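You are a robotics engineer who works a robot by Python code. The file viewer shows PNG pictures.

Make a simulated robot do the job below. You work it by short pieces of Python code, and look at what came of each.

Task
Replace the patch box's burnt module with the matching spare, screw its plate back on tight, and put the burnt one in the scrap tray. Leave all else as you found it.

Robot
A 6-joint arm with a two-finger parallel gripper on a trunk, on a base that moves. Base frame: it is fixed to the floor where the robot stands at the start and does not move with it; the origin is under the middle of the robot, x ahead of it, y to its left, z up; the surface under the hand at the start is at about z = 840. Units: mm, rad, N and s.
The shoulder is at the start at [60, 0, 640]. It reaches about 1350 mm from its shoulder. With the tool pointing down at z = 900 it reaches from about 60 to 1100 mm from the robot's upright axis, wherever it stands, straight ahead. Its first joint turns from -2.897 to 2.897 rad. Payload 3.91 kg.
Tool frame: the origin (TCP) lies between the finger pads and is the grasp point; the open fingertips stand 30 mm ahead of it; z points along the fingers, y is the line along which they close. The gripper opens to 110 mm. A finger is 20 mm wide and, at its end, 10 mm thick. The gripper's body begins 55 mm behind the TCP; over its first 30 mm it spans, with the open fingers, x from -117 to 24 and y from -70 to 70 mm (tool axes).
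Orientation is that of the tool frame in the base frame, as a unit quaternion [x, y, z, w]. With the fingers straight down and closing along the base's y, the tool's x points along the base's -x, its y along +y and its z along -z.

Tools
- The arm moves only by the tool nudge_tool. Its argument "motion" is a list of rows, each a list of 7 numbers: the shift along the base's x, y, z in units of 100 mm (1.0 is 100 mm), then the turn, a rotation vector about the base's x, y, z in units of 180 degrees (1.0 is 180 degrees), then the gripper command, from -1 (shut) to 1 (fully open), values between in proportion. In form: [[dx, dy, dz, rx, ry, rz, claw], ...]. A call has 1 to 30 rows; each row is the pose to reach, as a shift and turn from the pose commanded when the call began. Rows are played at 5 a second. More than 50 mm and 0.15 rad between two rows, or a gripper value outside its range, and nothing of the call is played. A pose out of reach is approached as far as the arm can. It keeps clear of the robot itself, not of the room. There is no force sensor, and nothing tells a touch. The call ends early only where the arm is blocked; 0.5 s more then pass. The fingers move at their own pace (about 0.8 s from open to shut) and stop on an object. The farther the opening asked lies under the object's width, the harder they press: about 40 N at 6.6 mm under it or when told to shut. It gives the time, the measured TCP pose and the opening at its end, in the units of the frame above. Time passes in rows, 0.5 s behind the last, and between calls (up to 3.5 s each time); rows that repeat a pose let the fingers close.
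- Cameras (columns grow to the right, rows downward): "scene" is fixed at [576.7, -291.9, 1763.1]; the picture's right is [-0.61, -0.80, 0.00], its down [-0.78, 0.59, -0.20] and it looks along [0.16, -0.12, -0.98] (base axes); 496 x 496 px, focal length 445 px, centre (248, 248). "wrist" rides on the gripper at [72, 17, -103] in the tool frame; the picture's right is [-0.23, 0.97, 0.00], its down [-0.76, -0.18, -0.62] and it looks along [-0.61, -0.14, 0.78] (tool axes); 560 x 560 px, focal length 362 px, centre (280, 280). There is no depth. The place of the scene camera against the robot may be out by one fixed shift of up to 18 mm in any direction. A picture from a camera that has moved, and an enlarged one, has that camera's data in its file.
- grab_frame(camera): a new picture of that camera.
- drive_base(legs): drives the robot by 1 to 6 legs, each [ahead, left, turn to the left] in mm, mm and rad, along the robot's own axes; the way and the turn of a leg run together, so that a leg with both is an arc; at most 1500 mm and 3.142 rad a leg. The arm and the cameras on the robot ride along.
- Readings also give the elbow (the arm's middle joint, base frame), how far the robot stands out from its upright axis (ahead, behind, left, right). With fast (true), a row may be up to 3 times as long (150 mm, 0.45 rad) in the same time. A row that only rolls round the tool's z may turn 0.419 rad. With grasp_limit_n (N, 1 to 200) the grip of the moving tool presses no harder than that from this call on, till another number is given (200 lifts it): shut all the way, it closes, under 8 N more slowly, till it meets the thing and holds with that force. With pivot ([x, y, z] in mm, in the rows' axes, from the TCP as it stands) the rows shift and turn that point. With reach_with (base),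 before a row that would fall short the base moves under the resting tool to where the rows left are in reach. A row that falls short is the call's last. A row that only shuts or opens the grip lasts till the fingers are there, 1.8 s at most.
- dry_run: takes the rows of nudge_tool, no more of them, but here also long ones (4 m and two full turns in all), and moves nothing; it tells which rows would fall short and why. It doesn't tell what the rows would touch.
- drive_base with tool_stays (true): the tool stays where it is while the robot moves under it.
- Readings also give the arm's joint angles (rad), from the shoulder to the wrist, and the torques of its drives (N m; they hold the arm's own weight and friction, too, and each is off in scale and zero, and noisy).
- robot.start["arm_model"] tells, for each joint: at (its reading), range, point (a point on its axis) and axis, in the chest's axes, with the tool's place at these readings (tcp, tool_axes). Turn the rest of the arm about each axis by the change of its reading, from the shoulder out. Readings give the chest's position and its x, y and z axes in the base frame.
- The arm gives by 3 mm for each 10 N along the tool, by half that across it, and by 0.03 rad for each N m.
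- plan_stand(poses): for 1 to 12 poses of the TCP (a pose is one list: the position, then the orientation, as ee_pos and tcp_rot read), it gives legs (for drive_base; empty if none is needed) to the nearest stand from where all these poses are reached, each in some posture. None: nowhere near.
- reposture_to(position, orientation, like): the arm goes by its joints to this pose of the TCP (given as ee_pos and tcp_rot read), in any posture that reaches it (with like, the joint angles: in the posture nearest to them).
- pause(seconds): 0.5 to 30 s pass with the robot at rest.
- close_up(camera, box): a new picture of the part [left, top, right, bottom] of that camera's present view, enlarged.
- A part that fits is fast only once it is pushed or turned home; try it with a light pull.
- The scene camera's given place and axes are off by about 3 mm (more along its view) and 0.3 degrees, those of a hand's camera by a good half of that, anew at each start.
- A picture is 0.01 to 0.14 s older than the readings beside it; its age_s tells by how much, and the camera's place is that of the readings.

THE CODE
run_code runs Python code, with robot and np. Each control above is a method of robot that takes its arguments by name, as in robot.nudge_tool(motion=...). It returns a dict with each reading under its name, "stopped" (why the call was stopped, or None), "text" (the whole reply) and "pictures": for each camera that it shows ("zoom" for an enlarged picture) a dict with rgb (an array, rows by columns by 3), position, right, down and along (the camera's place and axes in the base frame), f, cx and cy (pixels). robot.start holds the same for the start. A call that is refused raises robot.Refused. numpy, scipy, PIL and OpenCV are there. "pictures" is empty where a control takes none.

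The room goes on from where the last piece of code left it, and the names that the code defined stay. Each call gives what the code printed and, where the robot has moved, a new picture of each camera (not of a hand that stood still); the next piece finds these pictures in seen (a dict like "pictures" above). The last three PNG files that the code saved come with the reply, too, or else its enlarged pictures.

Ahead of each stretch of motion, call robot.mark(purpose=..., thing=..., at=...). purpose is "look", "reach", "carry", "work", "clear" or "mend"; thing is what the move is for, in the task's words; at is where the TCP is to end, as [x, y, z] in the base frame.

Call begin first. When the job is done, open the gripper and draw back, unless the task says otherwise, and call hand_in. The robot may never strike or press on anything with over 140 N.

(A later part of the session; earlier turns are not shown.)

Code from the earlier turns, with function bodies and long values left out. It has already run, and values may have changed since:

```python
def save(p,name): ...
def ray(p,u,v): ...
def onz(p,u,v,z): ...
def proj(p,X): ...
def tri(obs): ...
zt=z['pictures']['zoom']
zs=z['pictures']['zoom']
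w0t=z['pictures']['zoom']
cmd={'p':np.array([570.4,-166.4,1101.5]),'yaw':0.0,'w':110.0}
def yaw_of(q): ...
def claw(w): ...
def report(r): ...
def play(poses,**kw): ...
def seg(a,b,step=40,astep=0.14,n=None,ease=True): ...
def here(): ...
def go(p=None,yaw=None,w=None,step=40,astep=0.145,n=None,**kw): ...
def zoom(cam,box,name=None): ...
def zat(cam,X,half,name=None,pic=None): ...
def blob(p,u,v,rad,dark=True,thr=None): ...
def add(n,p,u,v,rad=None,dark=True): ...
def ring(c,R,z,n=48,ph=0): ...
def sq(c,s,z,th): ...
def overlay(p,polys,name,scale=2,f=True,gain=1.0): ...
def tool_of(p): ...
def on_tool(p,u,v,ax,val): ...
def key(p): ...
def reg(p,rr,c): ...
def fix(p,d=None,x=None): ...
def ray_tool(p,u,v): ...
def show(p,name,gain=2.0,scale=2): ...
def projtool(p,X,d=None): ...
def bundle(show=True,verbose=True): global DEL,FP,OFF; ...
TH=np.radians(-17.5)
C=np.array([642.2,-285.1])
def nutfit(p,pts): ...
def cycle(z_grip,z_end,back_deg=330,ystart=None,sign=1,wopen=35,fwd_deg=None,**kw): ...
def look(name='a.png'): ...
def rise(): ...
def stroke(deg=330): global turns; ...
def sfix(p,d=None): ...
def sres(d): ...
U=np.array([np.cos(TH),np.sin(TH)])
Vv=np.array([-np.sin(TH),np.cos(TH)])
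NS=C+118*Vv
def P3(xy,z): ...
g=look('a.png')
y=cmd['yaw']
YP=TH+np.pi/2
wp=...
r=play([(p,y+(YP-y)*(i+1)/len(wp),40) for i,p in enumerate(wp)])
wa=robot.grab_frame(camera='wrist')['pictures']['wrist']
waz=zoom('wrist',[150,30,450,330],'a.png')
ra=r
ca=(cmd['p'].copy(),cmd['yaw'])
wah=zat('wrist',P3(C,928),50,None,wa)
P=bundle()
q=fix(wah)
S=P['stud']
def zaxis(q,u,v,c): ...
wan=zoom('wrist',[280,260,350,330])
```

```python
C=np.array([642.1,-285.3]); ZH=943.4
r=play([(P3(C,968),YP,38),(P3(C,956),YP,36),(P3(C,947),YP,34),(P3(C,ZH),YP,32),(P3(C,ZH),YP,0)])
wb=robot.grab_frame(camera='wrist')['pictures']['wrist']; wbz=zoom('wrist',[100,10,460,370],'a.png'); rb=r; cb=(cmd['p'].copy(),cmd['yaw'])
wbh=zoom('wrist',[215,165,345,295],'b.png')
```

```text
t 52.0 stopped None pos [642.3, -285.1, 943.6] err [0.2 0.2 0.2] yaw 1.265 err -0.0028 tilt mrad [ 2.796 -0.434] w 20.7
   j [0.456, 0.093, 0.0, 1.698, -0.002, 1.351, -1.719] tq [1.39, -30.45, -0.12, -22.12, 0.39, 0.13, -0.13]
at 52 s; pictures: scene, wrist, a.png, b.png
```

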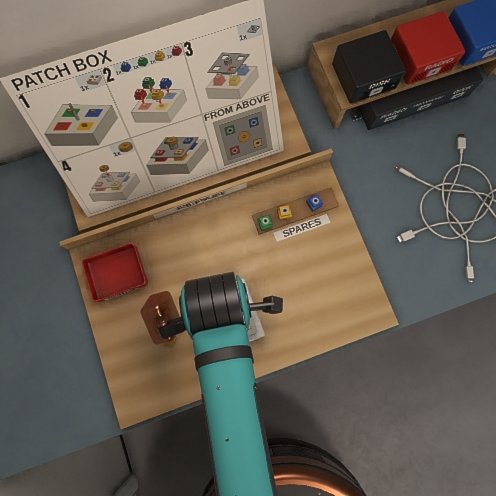

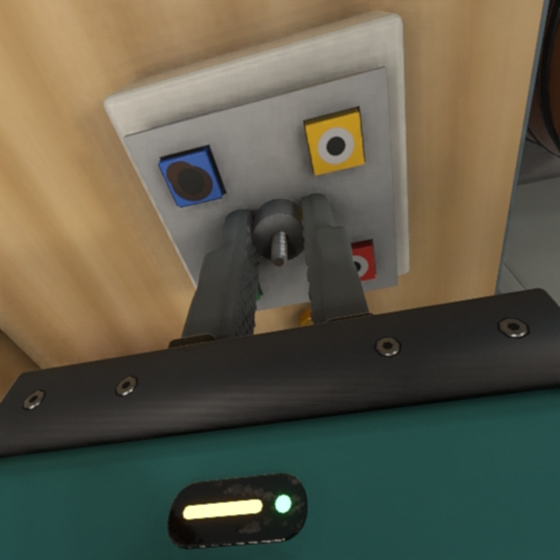

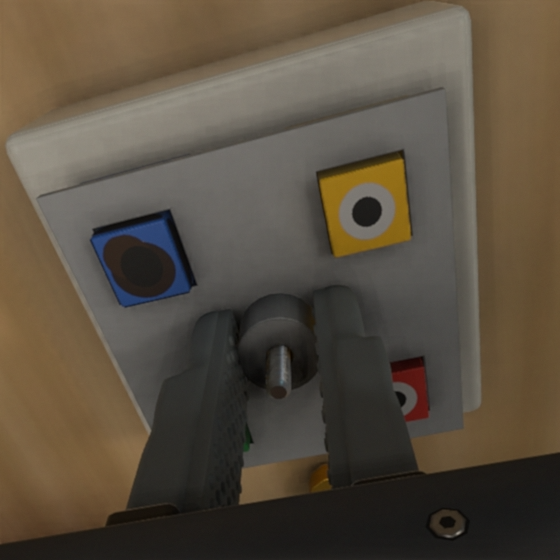

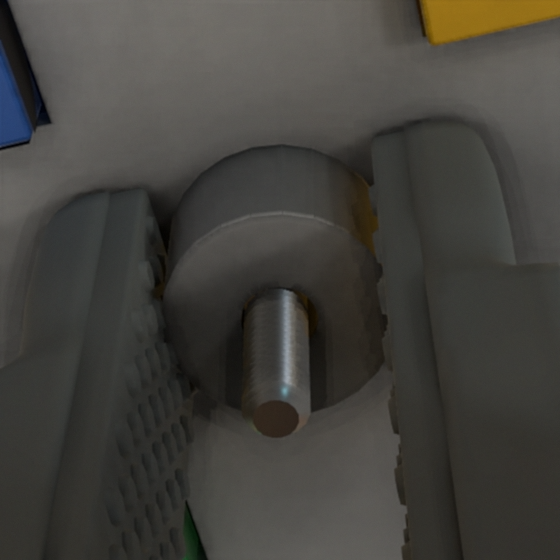

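```python
PS=C-145*Vv; print(PS)
robot.mark(purpose='carry',thing="patch box's plate",at=[float(PS[0]),float(PS[1]),888.0])
r=play([(P3(C,z),YP,0) for z in (946,950,956,964,973,981)])
wc=robot.grab_frame(camera='wrist')['pictures']['wrist']; wcz=zoom('wrist',[100,10,460,370],'a.png'); rc=r; cc=(cmd['p'].copy(),cmd['yaw'])
wch=zoom('wrist',[215,165,345,295],'b.png')
```

```text
[ 598.498 -423.589]
t 53.7 stopped None pos [642.8, -286.3, 981.4] err [ 0.7 -1.   0.4] yaw 1.265 err -0.0028 tilt mrad [ 2.796 -0.434] w 20.7
   j [0.457, 0.087, 0.0, 1.634, -0.002, 1.421, -1.719] tq [0.67, -30.32, -0.33, -22.34, 0.25, 0.01, -0.06]
at 54 s; pictures: scene, wrist, a.png, b.png
```

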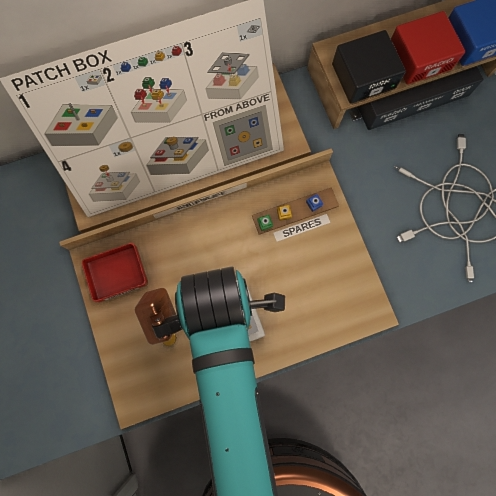

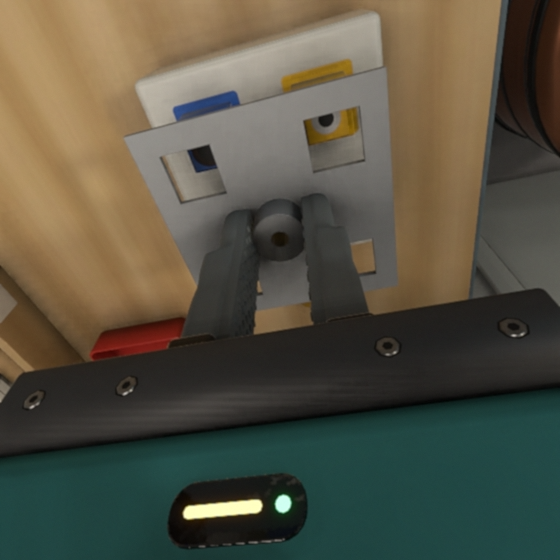

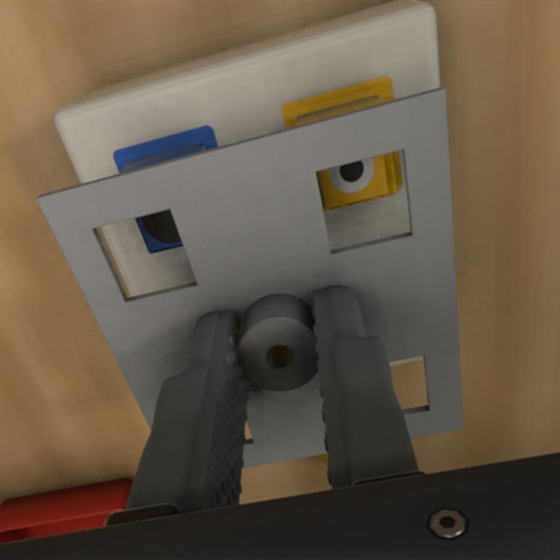

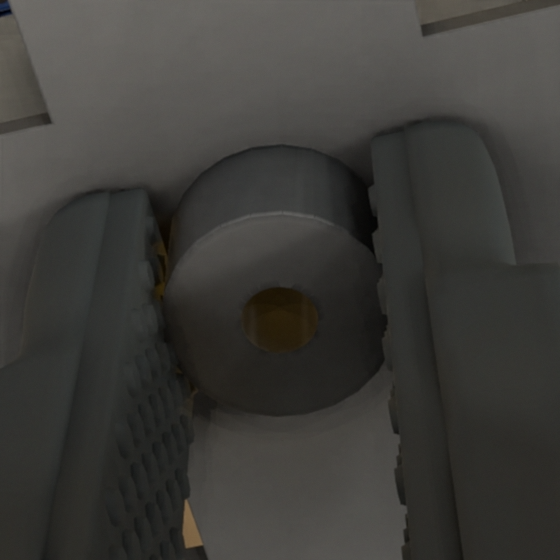

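```python
wp=[(4,985),(20,987),(48,987),(82,980),(113,964),(135,938),(144,912),(145,897),(145,890),(145,886.5)]
r=play([(P3(C-d*Vv,z),YP,0) for d,z in wp])
wd=robot.grab_frame(camera='wrist')['pictures']['wrist']; wdz=zoom('wrist',[100,10,460,370],'a.png')
zb2=zoom('scene',[175,268,275,368],'b.png')
```

```text
t 56.2 stopped None pos [598.5, -423.2, 885.1] err [ 0.002  0.389 -1.4  ] yaw 1.265 err -0.0028 tilt mrad [ 2.796 -0.434] w 20.7
   j [0.667, 0.171, 0.0, 1.71, -0.002, 1.258, -1.929] tq [1.33, -33.77, -0.24, -21.8, 0.35, 0.17, -0.09]
at 56 s; pictures: scene, wrist, a.png, b.png
```

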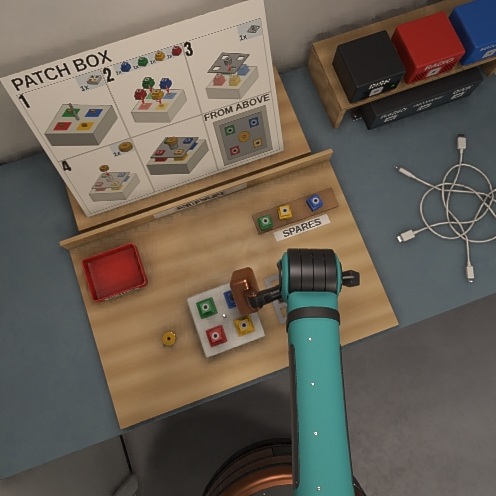

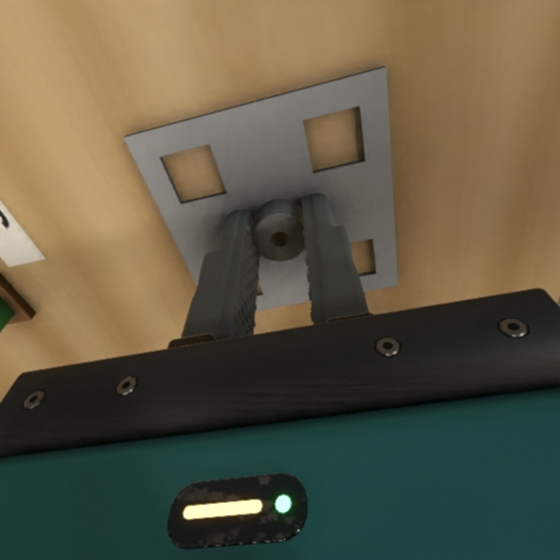

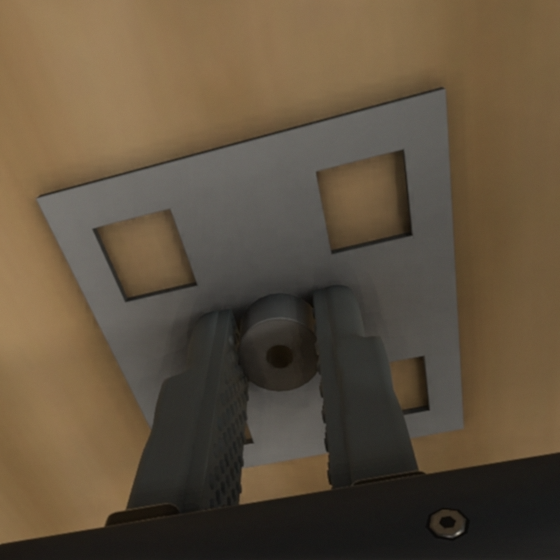

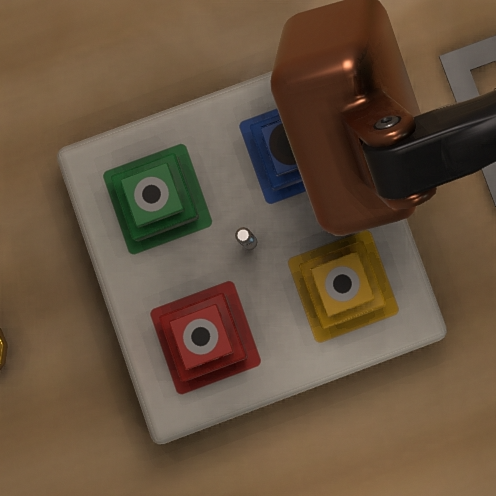

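```python
r=play([(P3(PS,883.5),YP,0)])
wd2=zoom('wrist',[100,10,460,370],'a.png'); print(tool_of(wd2)[0],tool_of(wdz)[0])
```

```text
t 56.6 stopped None pos [598.5, -423.3, 885.1] err [0.002 0.289 1.6  ] yaw 1.265 err -0.0028 tilt mrad [1.615 1.181] w 20.7
   j [0.667, 0.171, 0.0, 1.71, -0.002, 1.258, -1.929] tq [1.28, -30.65, -0.34, -18.03, 0.0, -0.24, -0.06]
[ 596.932 -422.099  884.102] [ 596.815 -422.01   884.09 ]
at 57 s; pictures: scene, wrist, a.png
```

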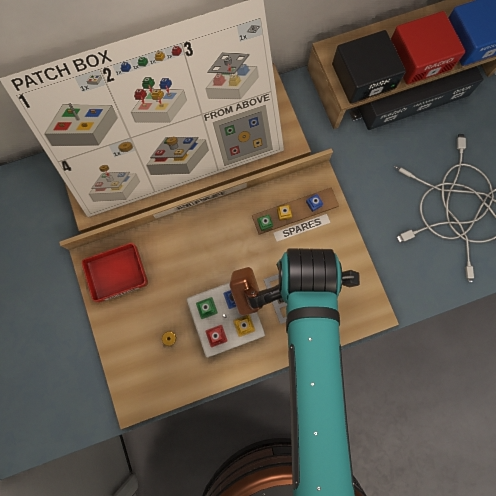

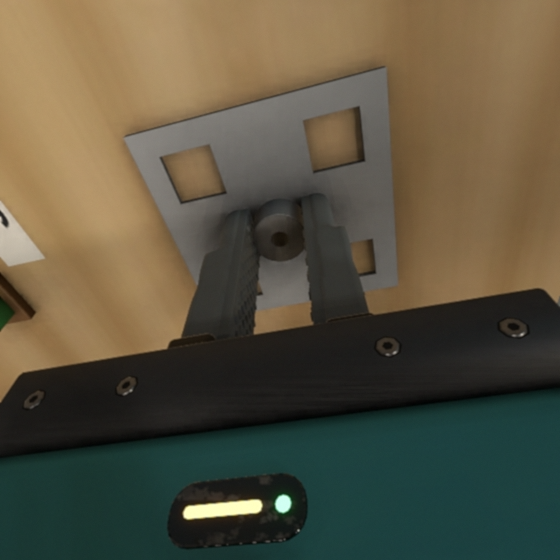

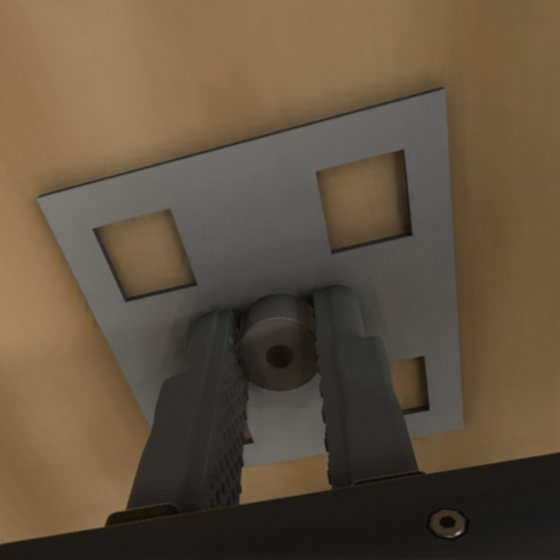

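```python
PL_REST=dict(p=P3(PS,885.7),yaw=YP); PLpic=wd2
ZB=851.0
B=(P['g']+P['y']-P['r'])[:2]; print(B, C+28*U-28*Vv)
robot.mark(purpose='clear',thing="patch box's plate",at=[float(PS[0]),float(PS[1]),915.0])
r=play([(P3(PS,885.3),YP,0),(P3(PS,885.3),YP,36),(P3(PS,895),YP,38),(P3(PS,915),YP,40)])
robot.mark(purpose='reach',thing="burnt module",at=[float(B[0]),float(B[1]),924.0])
wp=[(0.06,940),(0.25,962),(0.55,972),(0.82,970),(1,962)]
r=play([(P3(PS+(B-PS)*s,z),YP,40) for s,z in wp])
we=robot.grab_frame(camera='wrist')['pictures']['wrist']; wez=zoom('wrist',[150,60,450,360]); re_=r; ce=(cmd['p'].copy(),cmd['yaw']); show(wez,'a.png',1.3)
```

```text
[ 660.52  -320.645] [ 660.384 -320.424]
t 58.2 stopped None pos [597.8, -424.1, 915.3] err [-0.698 -0.511  0.3  ] yaw 1.265 err -0.0028 tilt mrad [ 2.796 -0.434] w 39.8
   j [0.668, 0.162, 0.0, 1.665, -0.002, 1.314, -1.93] tq [1.09, -34.52, -0.42, -21.69, 0.25, 0.09, -0.09]
t 59.8 stopped None pos [663.9, -322.5, 963.8] err [ 3.38  -1.855  1.8  ] yaw 1.265 err -0.0011 tilt mrad [6.021 1.931] w 39.8
   j [0.49, 0.147, 0.0, 1.597, -0.002, 1.398, -1.754] tq [1.18, -33.87, -0.18, -22.01, 0.37, -0.02, -0.11]
at 60 s; pictures: scene, wrist, a.png
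```

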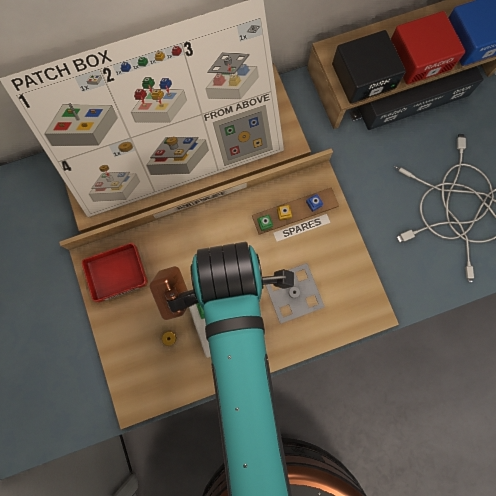

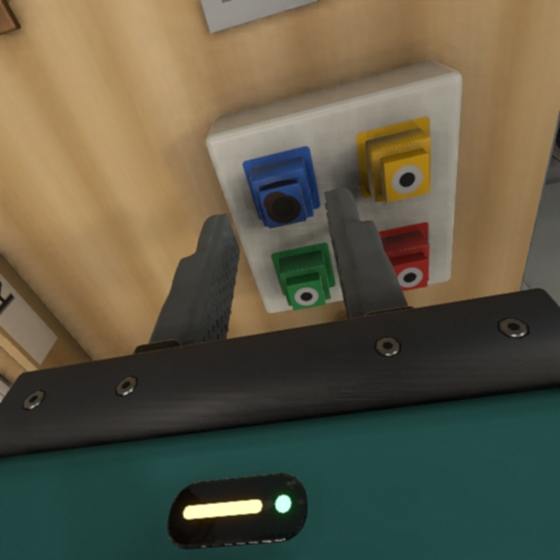

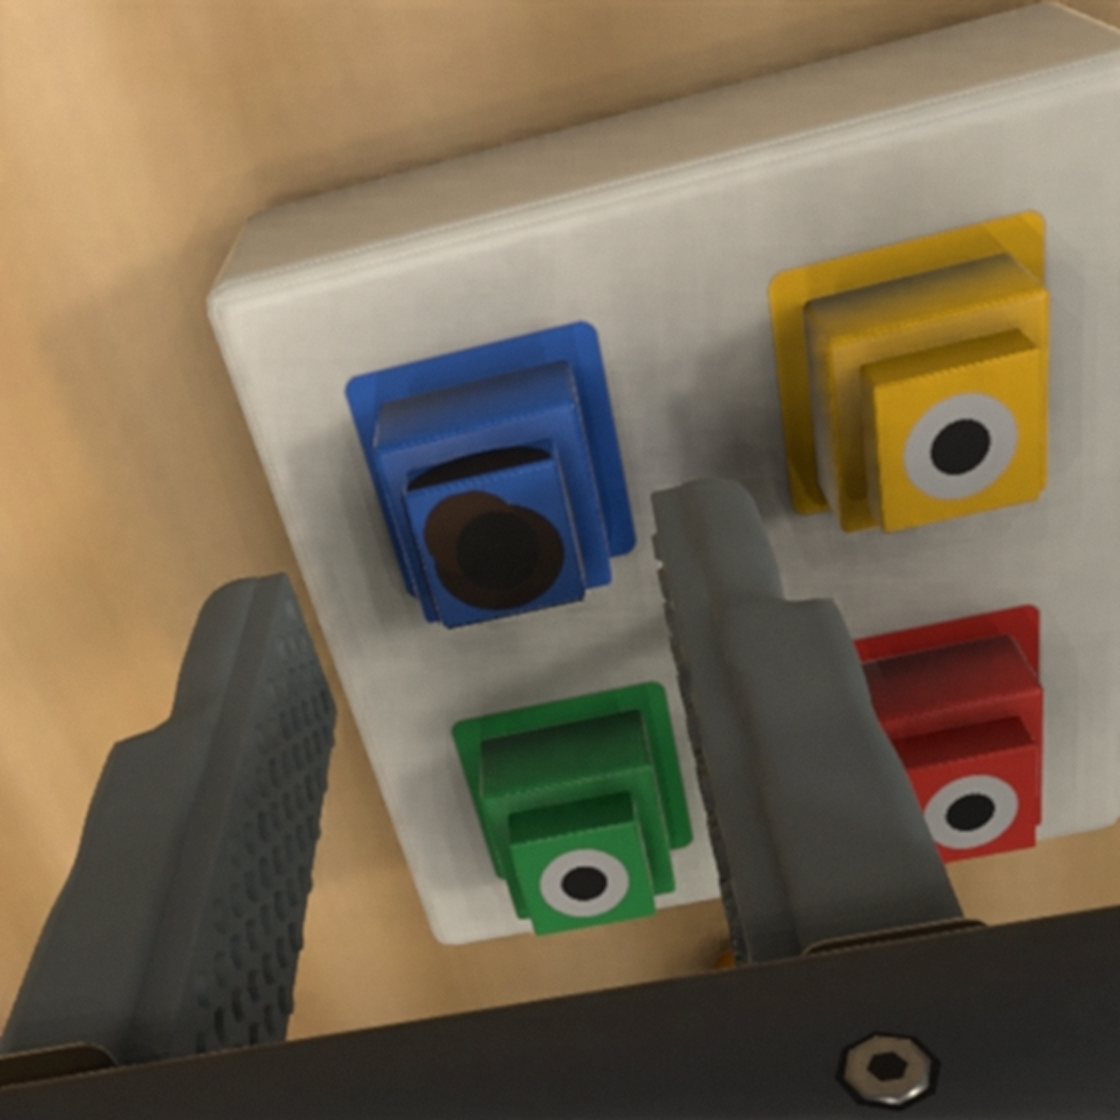

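```python
reg(wez,re_,None)
print(tool_of(we)[0],tool_of(wez)[0])
print(add('y',wez,480,223,24),add('g',wez,292,441,16),add('r',wez,485,406,18))
P=bundle()
B=(P['g']+P['y']-P['r'])[:2]; TH=np.arctan2(*(P['g']-P['r'])[[1,0]])/2+(np.arctan2(*(P['r']-P['y'])[[1,0]])-np.pi/2)/2; print(B,np.degrees(TH))
def module(c,th,ztop=917.0): return [sq(c,18,ztop,th),sq(c,18,ztop-8,th),sq(c,26,ztop-8,th),sq(c,26,ztop-26,th)]
overlay(wez,module(B,TH)+[sq(B,34,891,TH),sq(C,120,891,TH)]+module(P['y'],TH)+[sq(C,120,851,TH),sq(C,120,891,TH)]+module(P['g'],TH),'a.png',gain=1.3);
```

```text
[ 661.758 -320.077  962.856] [ 661.758 -320.077  962.856]
(np.float64(480.195102685624), np.float64(223.6990521327014)) (np.float64(292.2090301003345), np.float64(441.7408026755853)) (np.float64(485.16961651917404), np.float64(406.2227138643068))
DEL [ 0.225  0.472 -3.141] [ 5.074 -0.971  1.774] OFF [ 0.405 -0.122 -0.018] FP [ 9.473  0.883 30.215] rms 0.7516782007311282
 view [ 570.03  -167.004 1101.721] -cmd [ 1.43  -0.554 -0.129] tilt [-0.134 -0.511]
 view [ 620.273 -250.384 1050.569] -cmd [ 0.073 -0.334  0.219] tilt [-3.076  3.347]
 view [ 639.083 -280.153 1012.237] -cmd [-0.117 -0.103 -0.113] tilt [0.067 0.391]
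 view [ 643.697 -283.251  958.869] -cmd [0.097 0.899 0.219] tilt [2.002 0.59 ]
 view [ 642.845 -285.648  977.709] -cmd [ 0.645 -0.548 -0.291] tilt [-1.687 -1.196]
 view [ 662.259 -321.699  963.058] -cmd None tilt [-4.706 -0.06 ]
g [ 677.522 -267.039  917.44 ] [0.05, 0.08, 0.14, 0.02, 0.27, 0.07]
r [ 624.047 -250.251  917.345] [0.1, 0.07, 0.11, 0.1]
y [ 607.292 -303.683  917.165] [0.11, 0.1, 0.09, 0.08, 0.12, 0.1]
stud [ 642.29  -285.224  941.851] [0.05, 0.14, 0.29, 0.16, 0.19]
pr [ 610.92  -225.497  911.209] [0.32, 0.27, 0.1]
py [ 582.287 -316.515  911.302] [0.1, 0.6, 0.51, 0.16]
pg [ 702.272 -253.82   911.156] [0.13, 0.1, 0.19]
pb [ 673.631 -345.025  911.896] [0.61, 0.49, 0.26, 0.27]
[ 660.768 -320.47 ] -17.41947713929628
at 60 s; pictures: a.png
```

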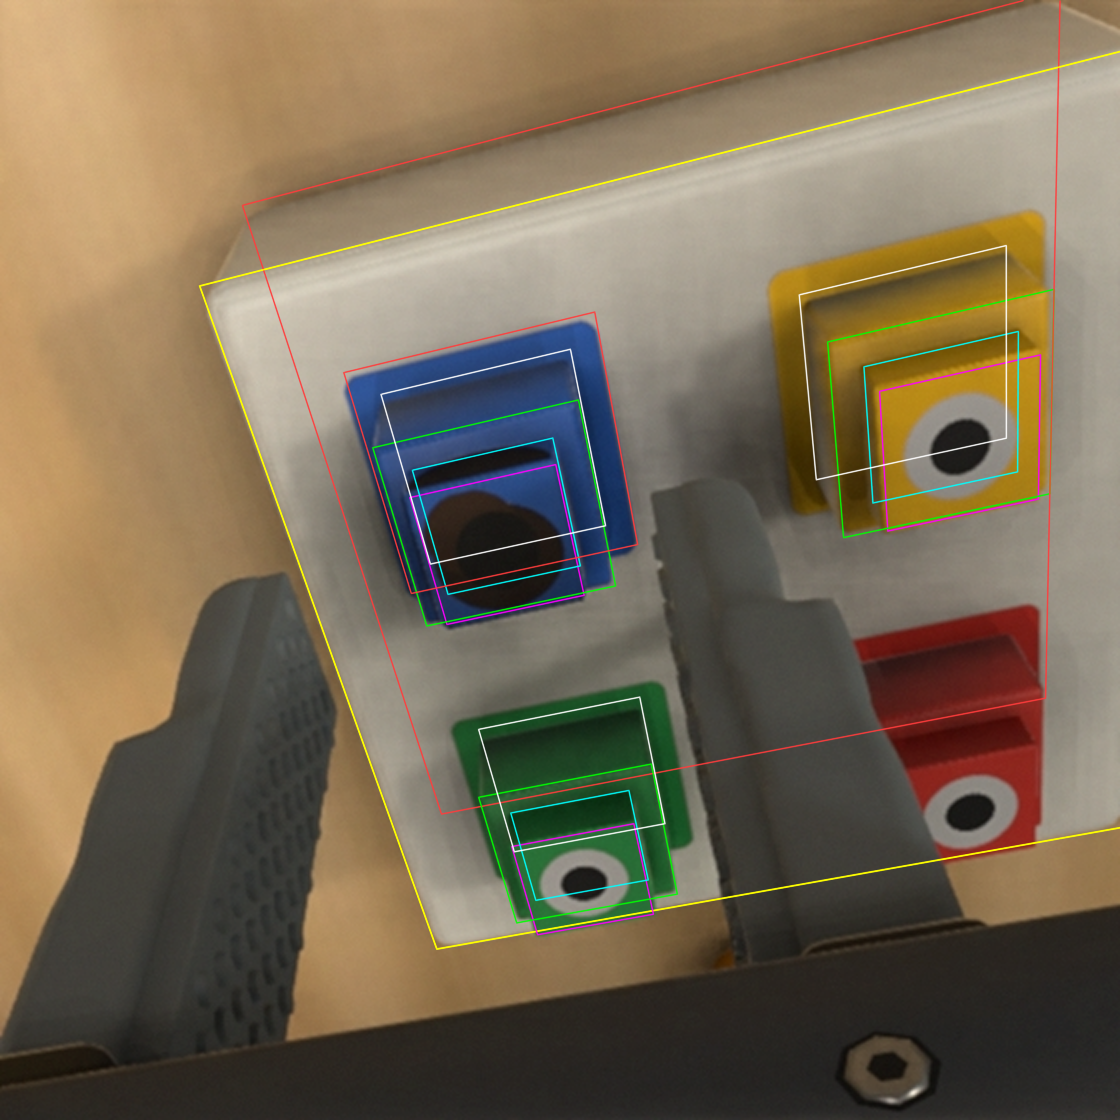

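```python
def module(c,th,ztop=917.3): return [sq(c,19,ztop,th),sq(c,19,ztop-8,th),sq(c,25.6,ztop-8,th),sq(c,25.6,ztop-24,th)]
B=np.array([660.6,-320.5]); ZM=927.5
r=play([(P3(B,z),YP,38) for z in (952,940,931,ZM)])
wf=robot.grab_frame(camera='wrist')['pictures']['wrist']; wfz=zoom('wrist',[170,70,470,370]); rf=r; cf=(cmd['p'].copy(),cmd['yaw']); show(wfz,'a.png',1.3)
```

```text
t 60.9 stopped None pos [660.6, -320.1, 928.6] err [0.  0.4 1.1] yaw 1.265 err -0.0028 tilt mrad [-0.746  4.411] w 37.7
   j [0.49, 0.147, 0.0, 1.66, -0.002, 1.328, -1.754] tq [1.44, -33.44, -0.17, -21.89, 0.39, -0.01, -0.15]
at 61 s; pictures: scene, wrist, a.png
```

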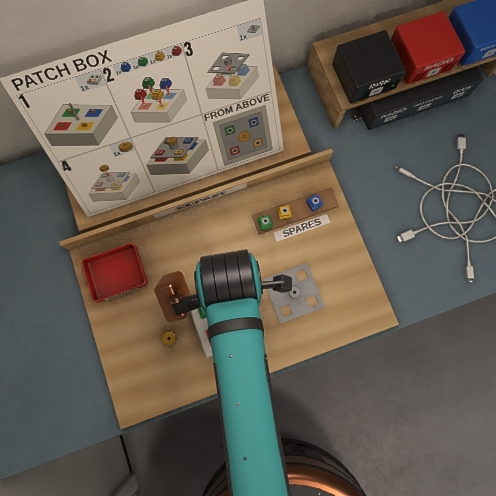

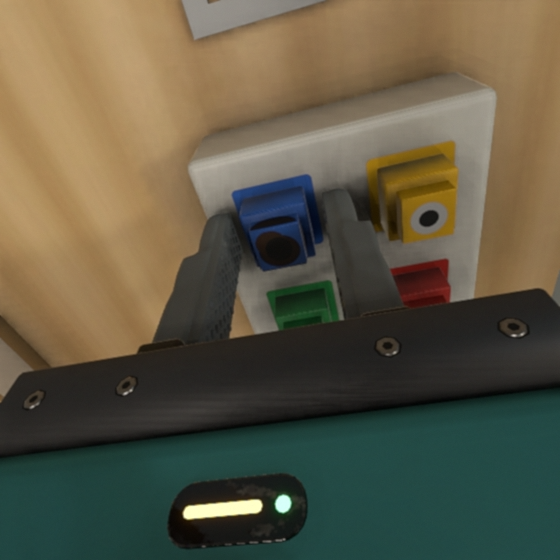

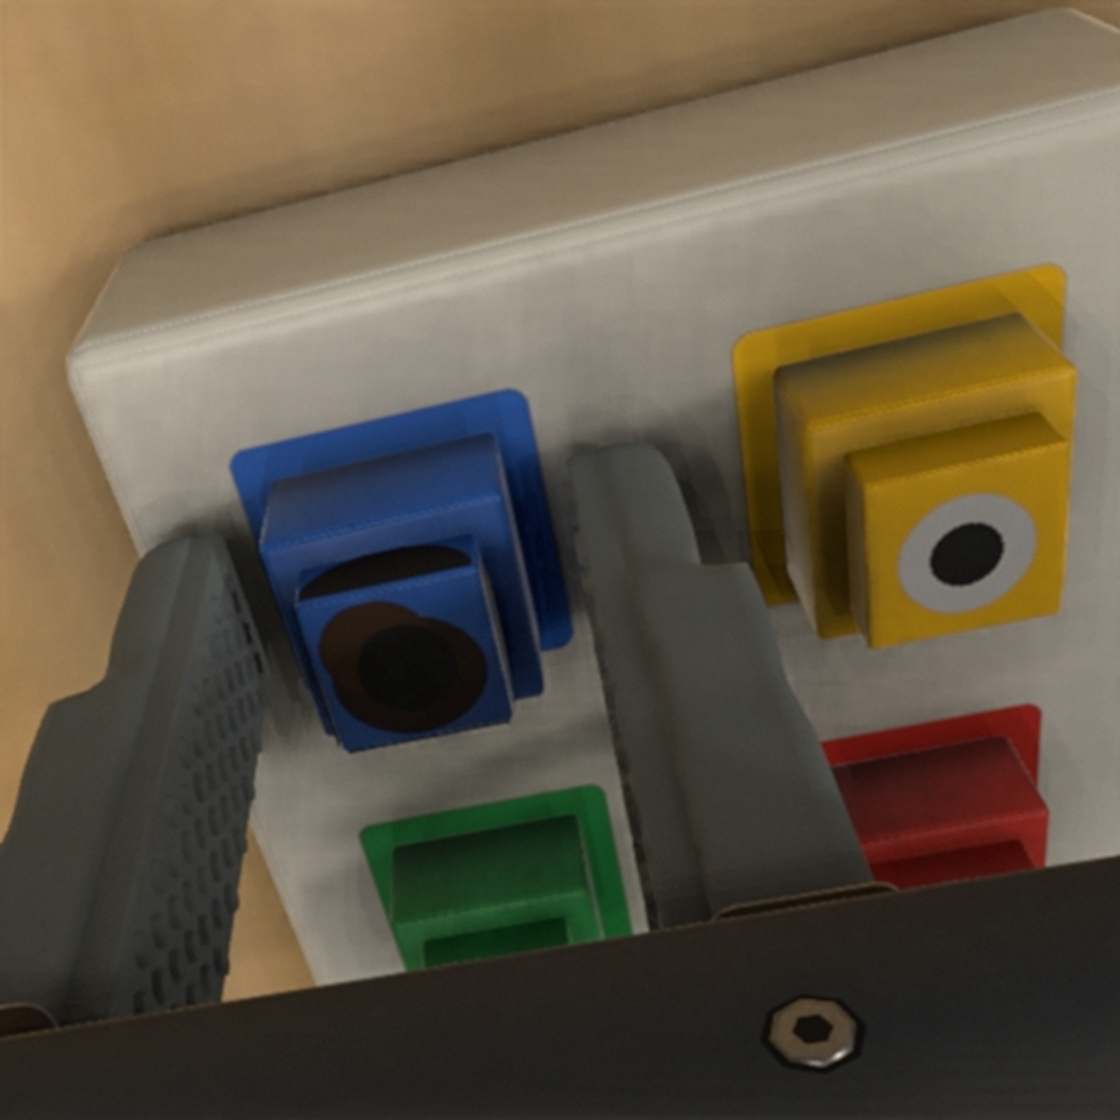

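```python
def headfit(p,pts,z):
    X=np.array([on_tool(p,u,v,2,z) for u,v in pts]); c=X.mean(0); d=X-c
    a=np.degrees(np.arctan2(d[:,1],d[:,0]))%90-45
    print('centre',c,'side',np.linalg.norm(d,axis=1).mean()*2**.5,'ang',a.mean(),a); return c
c=headfit(wfz,np.array([(297,601),(481,565),(512,718),(348,751)])/2,10.4)
if abs(c[1])<1.2:
    robot.mark(purpose='work',thing="burnt module",at=[float(B[0]),float(B[1]),950.0])
    r=play([(P3(B,ZM),YP,0)])
    wg=robot.grab_frame(camera='wrist')['pictures']['wrist']; wgz=zoom('wrist',[170,70,470,370]); rg=r; cg=(cmd['p'].copy(),cmd['yaw'])
    wgh=zoom('wrist',[215,160,345,290]); show(wgh,'a.png',1.5)
```

```text
centre [ 0.452  0.002 10.4  ] side 18.672280881675597 ang 0.22299322804040678 [ 1.068  0.08   1.259 -1.515]
t 61.4 stopped None pos [660.8, -320.3, 928.7] err [0.2 0.2 1.2] yaw 1.265 err -0.0028 tilt mrad [-2.362  3.23 ] w 25.3
   j [0.49, 0.148, 0.0, 1.658, -0.002, 1.33, -1.754] tq [1.29, -32.27, -0.36, -20.93, 0.15, 0.04, -0.15]
at 61 s; pictures: scene, wrist, a.png
```

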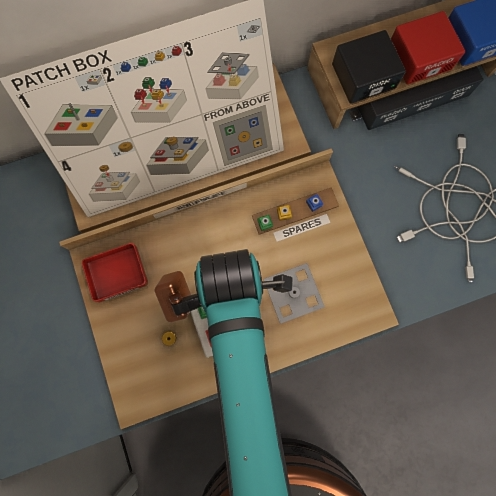

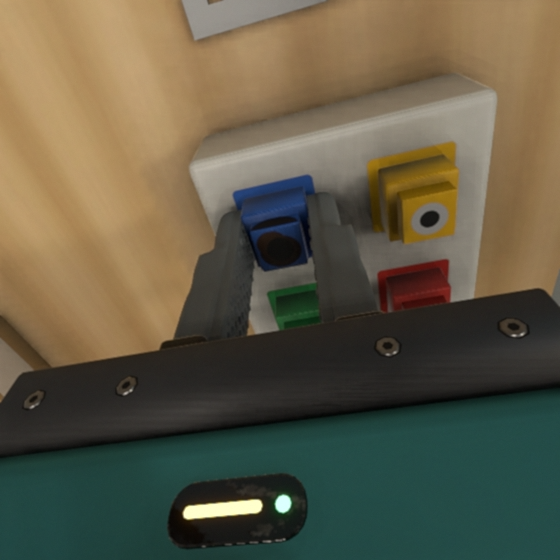

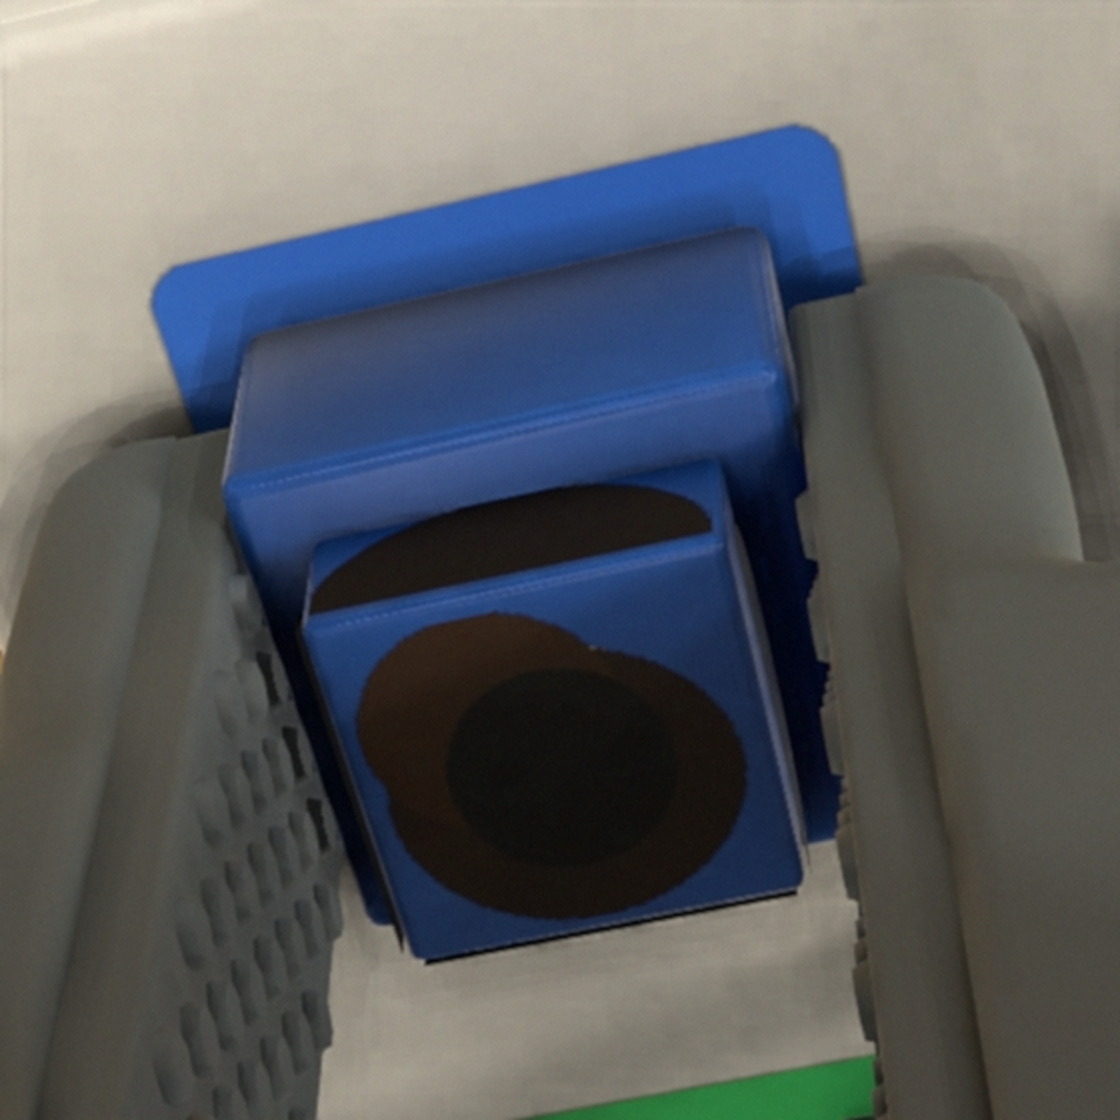

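```python
r=play([(P3(B,ZM+dz),YP,0) for dz in (2,4,7,10,13)])
wh=robot.grab_frame(camera='wrist')['pictures']['wrist']; whz=zoom('wrist',[170,70,470,370]); rh=r; ch=(cmd['p'].copy(),cmd['yaw'])
whh=zoom('wrist',[215,160,345,290],'a.png')
```

```text
t 63.0 stopped None pos [659.8, -319.7, 940.8] err [-0.8  0.8  0.3] yaw 1.265 err -0.0028 tilt mrad [-2.362  3.23 ] w 25.2
   j [0.49, 0.145, 0.0, 1.641, -0.002, 1.351, -1.752] tq [1.39, -32.89, -0.34, -21.83, 0.27, 0.05, -0.11]
at 63 s; pictures: scene, wrist, a.png
```

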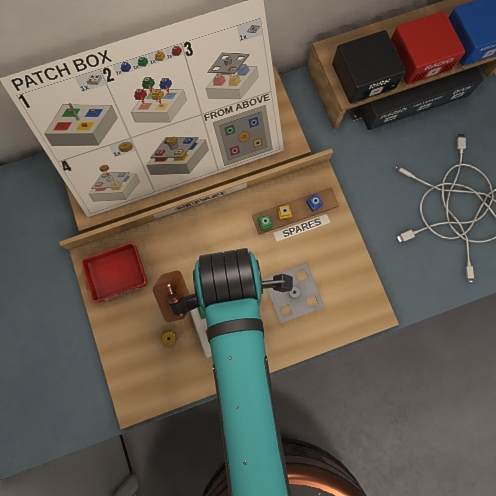

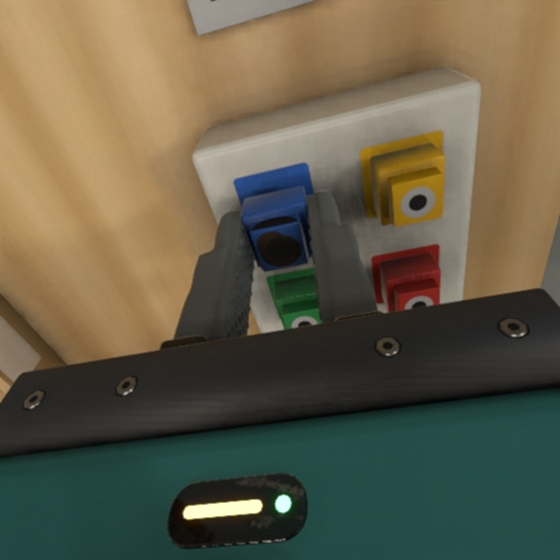

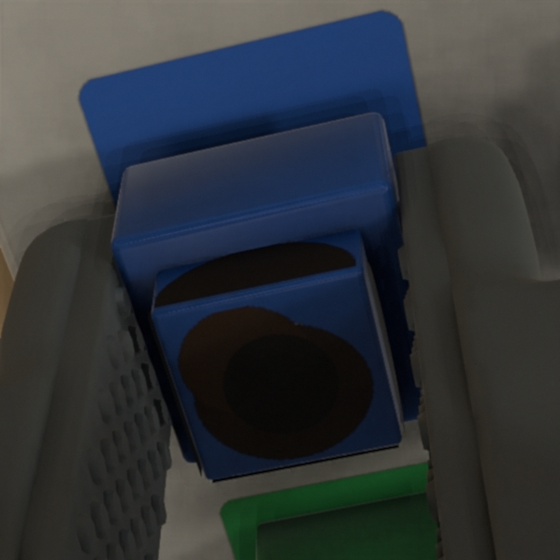

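```python
U=np.array([np.cos(TH),np.sin(TH)]); Vv=np.array([-np.sin(TH),np.cos(TH)])
def uv(X): return np.array([(X[:2]-C)@U,(X[:2]-C)@Vv,X[2]])
for a,b in [((141,376),(467,190)),((397,292),(73,170))]:
    X,e=tri([(sfix(zt),*a),(fix(w0t),*b)]); print('rim',X,uv(X),e)
for z in (876,):
    R_=np.array([onz(sfix(zt),u,v,z) for u,v in [(84,172),(340,87),(402,292),(138,381)]]); print([uv(x) for x in R_],R_.mean(0))
s1=robot.grab_frame(camera='scene')['pictures']['scene']
for nm,pts,z in [('sheet bottom',[(90,215),(285,150)],865),('rail top',[(62,243),(331,150)],885)]:
    print(nm,[uv(onz(sfix(s1),u,v,z)) for u,v in pts])
for z in (1000,1050,1100): print('sheet top if z',z,[uv(onz(sfix(s1),u,v,z)) for u,v in [(0,78),(262,0)]])
```

```text
rim [824.493 -98.527 878.306] [118.115 232.809 878.306] [0.76, 0.76]
rim [ 789.495 -198.609  882.768] [114.683 126.841 882.768] [0.75, 0.75]
[array([205.604, 233.4  , 876.   ]), array([204.305, 125.786, 876.   ]), array([115.385, 126.885, 876.   ]), array([116.943, 235.92 , 876.   ])] [ 849.331 -161.146  876.   ]
sheet bottom [array([294.117, 195.564, 865.   ]), array([ 292.316, -236.737,  865.   ])]
rail top [array([249.187, 259.138, 885.   ]), array([ 251.969, -322.824,  885.   ])]
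sheet top if z 1000 [array([ 556.18 ,  248.682, 1000.   ]), array([ 549.435, -273.702, 1000.   ])]
sheet top if z 1050 [array([ 515.891,  230.717, 1050.   ]), array([ 509.591, -257.151, 1050.   ])]
sheet top if z 1100 [array([ 475.602,  212.752, 1100.   ]), array([ 469.748, -240.6  , 1100.   ])]
at 63 s; pictures: none, as the robot has not moved
```

```python
T=C+160*U+180*Vv; print(T)
robot.mark(purpose='carry',thing="burnt module",at=[float(T[0]),float(T[1]),887.0])
wp=[(0.01,955),(0.08,971),(0.22,978),(0.39,978),(0.56,973),(0.72,964),(0.86,951),(0.96,934),(1,914),(1,898),(1,890),(1,886.8)]
r=play([(P3(B+(T-B)*s,z),YP,0) for s,z in wp])
zb3=zoom('scene',[215,277,255,317],'a.png')
```

```text
[ 848.648 -161.453]
t 65.6 stopped None pos [846.7, -161.3, 889.5] err [-1.948  0.153  2.7  ] yaw 1.265 err -0.0028 tilt mrad [0.434 2.796] w 25.2
   j [0.201, 0.367, 0.0, 1.431, -0.002, 1.34, -1.464] tq [1.35, -40.1, 0.02, -19.72, 0.0, -0.33, -0.03]
at 66 s; pictures: scene, wrist, a.png
```

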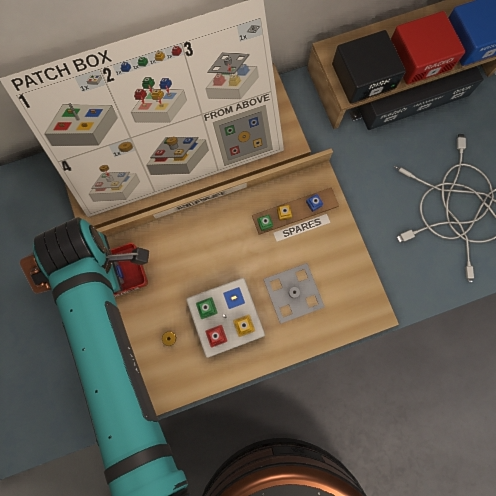

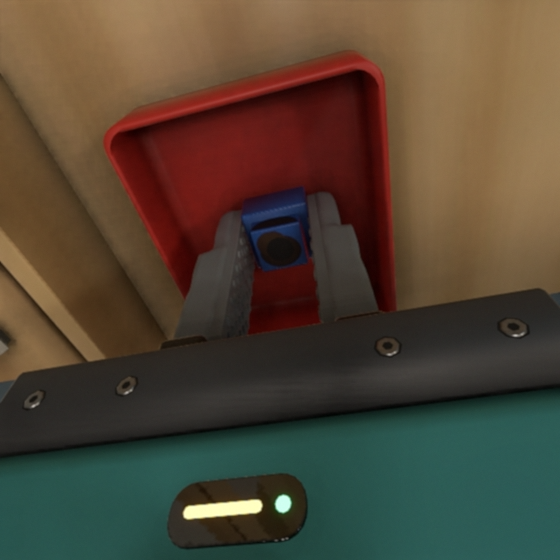

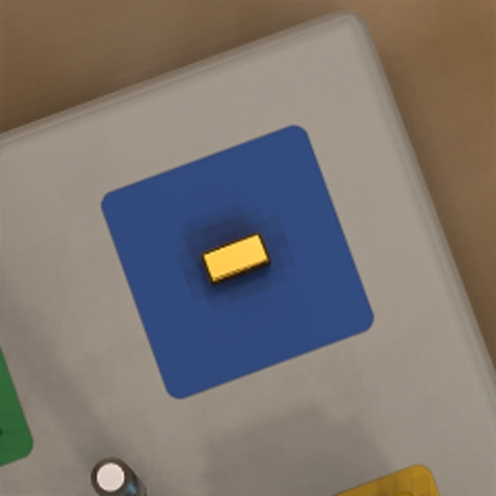

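```python
q=sfix(zs); sp=onz(q,*blob(zs,257,231,30),878.5); print(sp)
X=np.array([onz(q,u,v,878.5) for u,v in [(179,206),(276,160),(336,253),(236,303)]]); d=X-X.mean(0); a=np.degrees(np.arctan2(d[:,1],d[:,0]))%90-45; print(X.mean(0),a,a.mean(),np.linalg.norm(d,axis=1)*2**.5)
X=np.array([onz(q,u,v,870.5) for u,v in [(146,219),(354,279),(222,343)]]); print(np.degrees(np.arctan2(*(X[1]-X[2])[[1,0]]))%90-90,np.degrees(np.arctan2(*(X[0]-X[2])[[1,0]])))
q=sfix(zb3); X=np.array([onz(q,u,v,899) for u,v in [(203,255),(260,234),(269,261),(212,282)]]); print('pin',X.mean(0),uv(X.mean(0)),np.linalg.norm(X[1]-X[0]),np.linalg.norm(X[2]-X[1]))
```

```text
[ 719.876 -575.404  878.5  ]
[ 720.191 -575.51   878.5  ] [-10.48   -8.582  -8.9    -9.196] -9.289723345215688 [19.092 18.066 19.281 18.593]
-10.811004700180007 -7.9624948247975365
pin [ 660.258 -320.547  899.   ] [ 27.877 -28.195 899.   ] 9.410618397698535 4.418636922491139
at 66 s; pictures: none, as the robot has not moved
```

```python
SP=np.array([720.0,-575.4]); YS=np.radians(90-9.3)
robot.mark(purpose='clear',thing="burnt module",at=[float(T[0]),float(T[1]),925.0])
r=play([(P3(T,887.8),YP,0),(P3(T,887.8),YP,35),(P3(T,902),YP,35),(P3(T,925),YP,35)])
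robot.mark(purpose='reach',thing="matching blue spare",at=[720.0,-575.4,889.0])
ss=[0.03,0.11,0.21,0.315,0.42,0.525,0.63,0.735,0.83,0.91,0.97,0.995,1]; zz=[942,952,956,957,957,956,955,953,950,946,940,932,924]
r=play([(P3(T+(SP-T)*s,z),YP+(YS-YP)*s,35+7*s) for s,z in zip(ss,zz)])
wi=robot.grab_frame(camera='wrist')['pictures']['wrist']; ri=r; ci=(cmd['p'].copy(),cmd['yaw'])
wih=zat('wrist',P3(SP,868),60,None,wi); show(wih,'a.png',1.5)
zt2=zoom('scene',[75,230,155,310],'b.png')
```

```text
t 67.1 stopped None pos [848.4, -160.2, 924.7] err [-0.248  1.253 -0.3  ] yaw 1.265 err -0.0012 tilt mrad [1.613 1.181] w 35.1
   j [0.201, 0.361, 0.0, 1.374, -0.002, 1.403, -1.464] tq [0.97, -44.8, 0.0, -22.46, 0.29, 0.09, -0.07]
t 70.0 stopped None pos [719.9, -576.1, 924.9] err [-0.1 -0.7  0.9] yaw 1.408 err 0.0010 tilt mrad [ 5.637 -0.456] w 41.9
   j [0.717, 0.496, 0.0, 1.166, -0.002, 1.478, -2.124] tq [0.4, -52.85, 0.05, -22.17, 0.22, 0.07, -0.06]
at 70 s; pictures: scene, wrist, a.png, b.png
```

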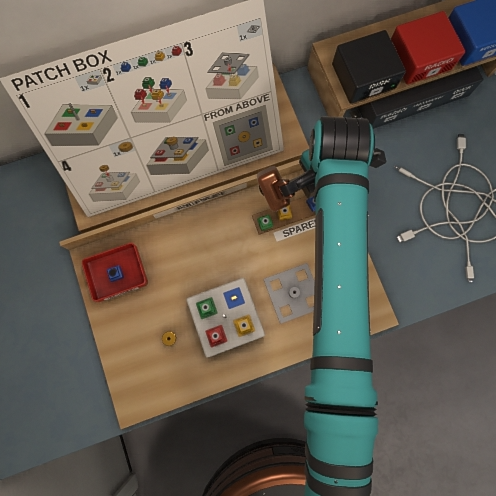

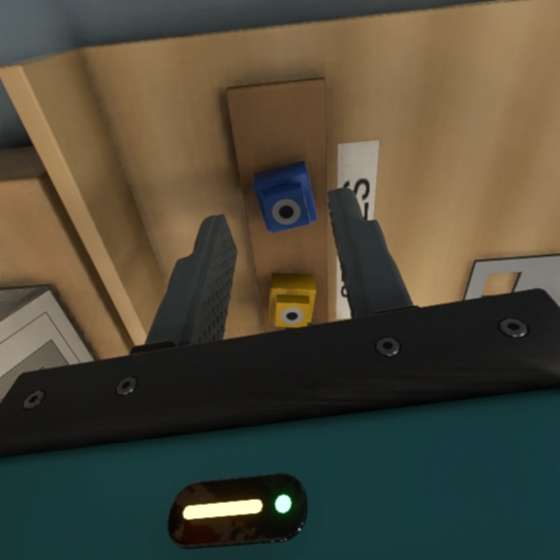

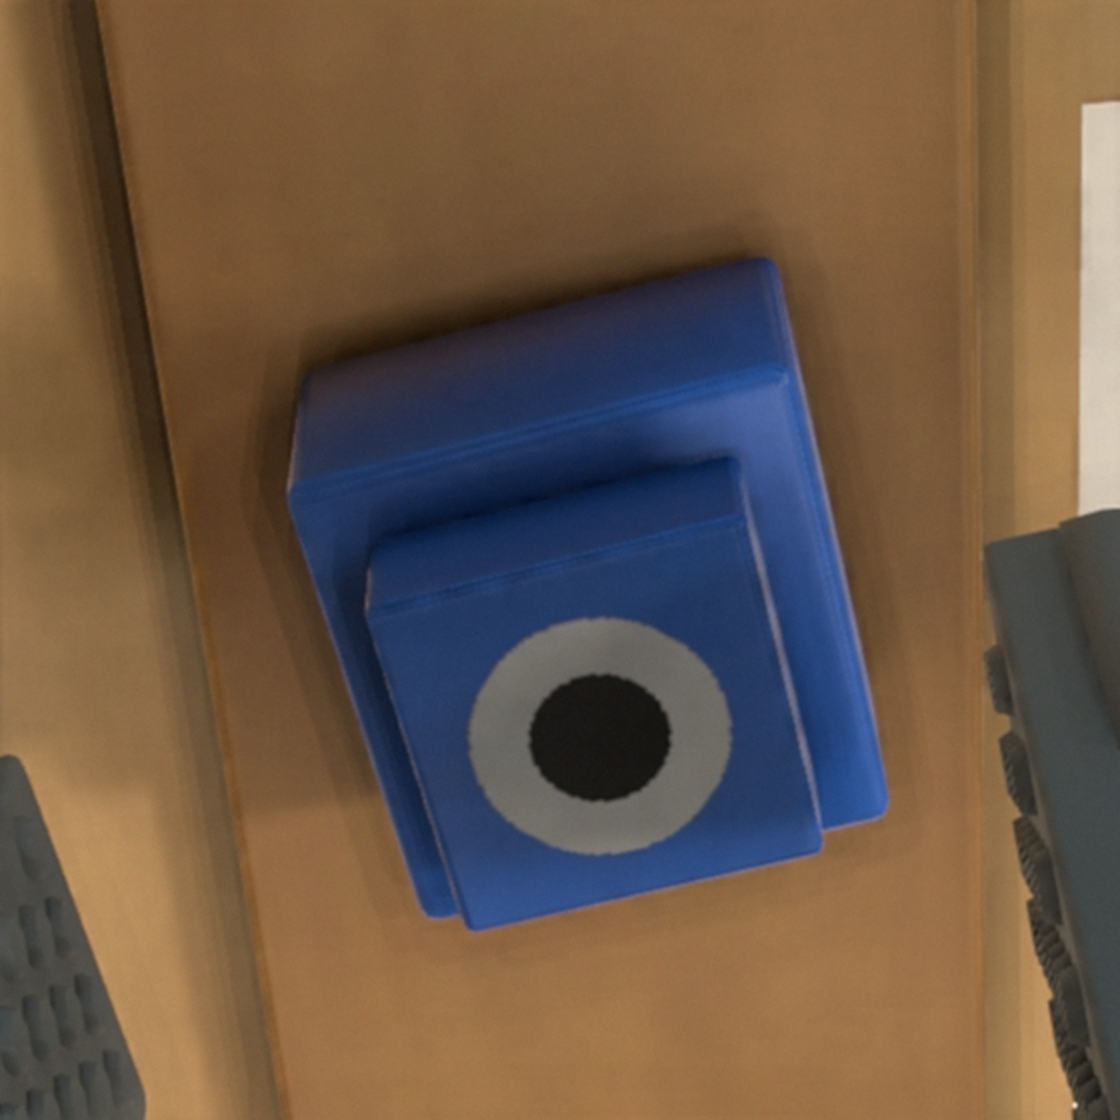

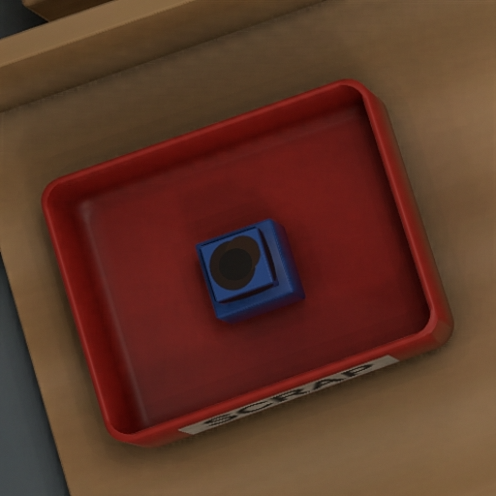

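```python
cg_=headfit(wgh,np.array([(303,622),(724,541),(806,888),(414,960)])/2,10.6)
for z in (44,45,46,47,48): headfit(wih,np.array([(367,610),(744,519),(823,853),(469,932)])/2,z)
u,v=blob(wih,300,368.5,55); X,e=tri([(fix(wih),u,v),(sfix(zs),*blob(zs,257,231,30))]); q=fix(wih); print(X,e,q['t'],q['Rt'].T@(X-q['t']))
```

```text
centre [-0.118  0.067 10.6  ] side 18.673259219925026 ang 0.27480230847266895 [0.66  0.121 0.23  0.088]
centre [-2.528  2.432 44.   ] side 18.55608794298243 ang -1.2639123172428093 [-1.378 -1.204 -1.289 -1.184]
centre [-3.04   2.331 45.   ] side 18.679182470654162 ang -1.2639123172427968 [-1.378 -1.204 -1.289 -1.184]
centre [-3.552  2.231 46.   ] side 18.802276998325894 ang -1.2639123172428075 [-1.378 -1.204 -1.289 -1.184]
centre [-4.065  2.13  47.   ] side 18.92537152599762 ang -1.2639123172428288 [-1.378 -1.204 -1.289 -1.184]
centre [-4.577  2.03  48.   ] side 19.04846605366935 ang -1.2639123172427933 [-1.378 -1.204 -1.289 -1.184]
[ 718.787 -573.834  883.269] [0.35, 0.35] [ 721.049 -575.676  924.571] [-1.407  2.285 41.317]
at 70 s; pictures: none, as the robot has not moved
```

```python
SP=np.array([718.6,-572.7]); YS=np.radians(82.2); ZS=889.7
r=play([(P3(SP,z),YS,w) for z,w in ((914,41),(902,40),(893,38),(ZS,38))])
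wj=zoom('wrist',[215,160,345,290]); show(wj,'a.png',1.5)
```

```text
t 71.2 stopped None pos [719.1, -573.5, 889.8] err [ 0.5 -0.8  0.1] yaw 1.435 err 0.0017 tilt mrad [-1.316  1.506] w 38.4
   j [0.716, 0.49, 0.0, 1.239, -0.002, 1.405, -2.152] tq [0.69, -52.58, -0.39, -22.09, 0.34, 0.04, -0.08]
at 71 s; pictures: scene, wrist, a.png
```

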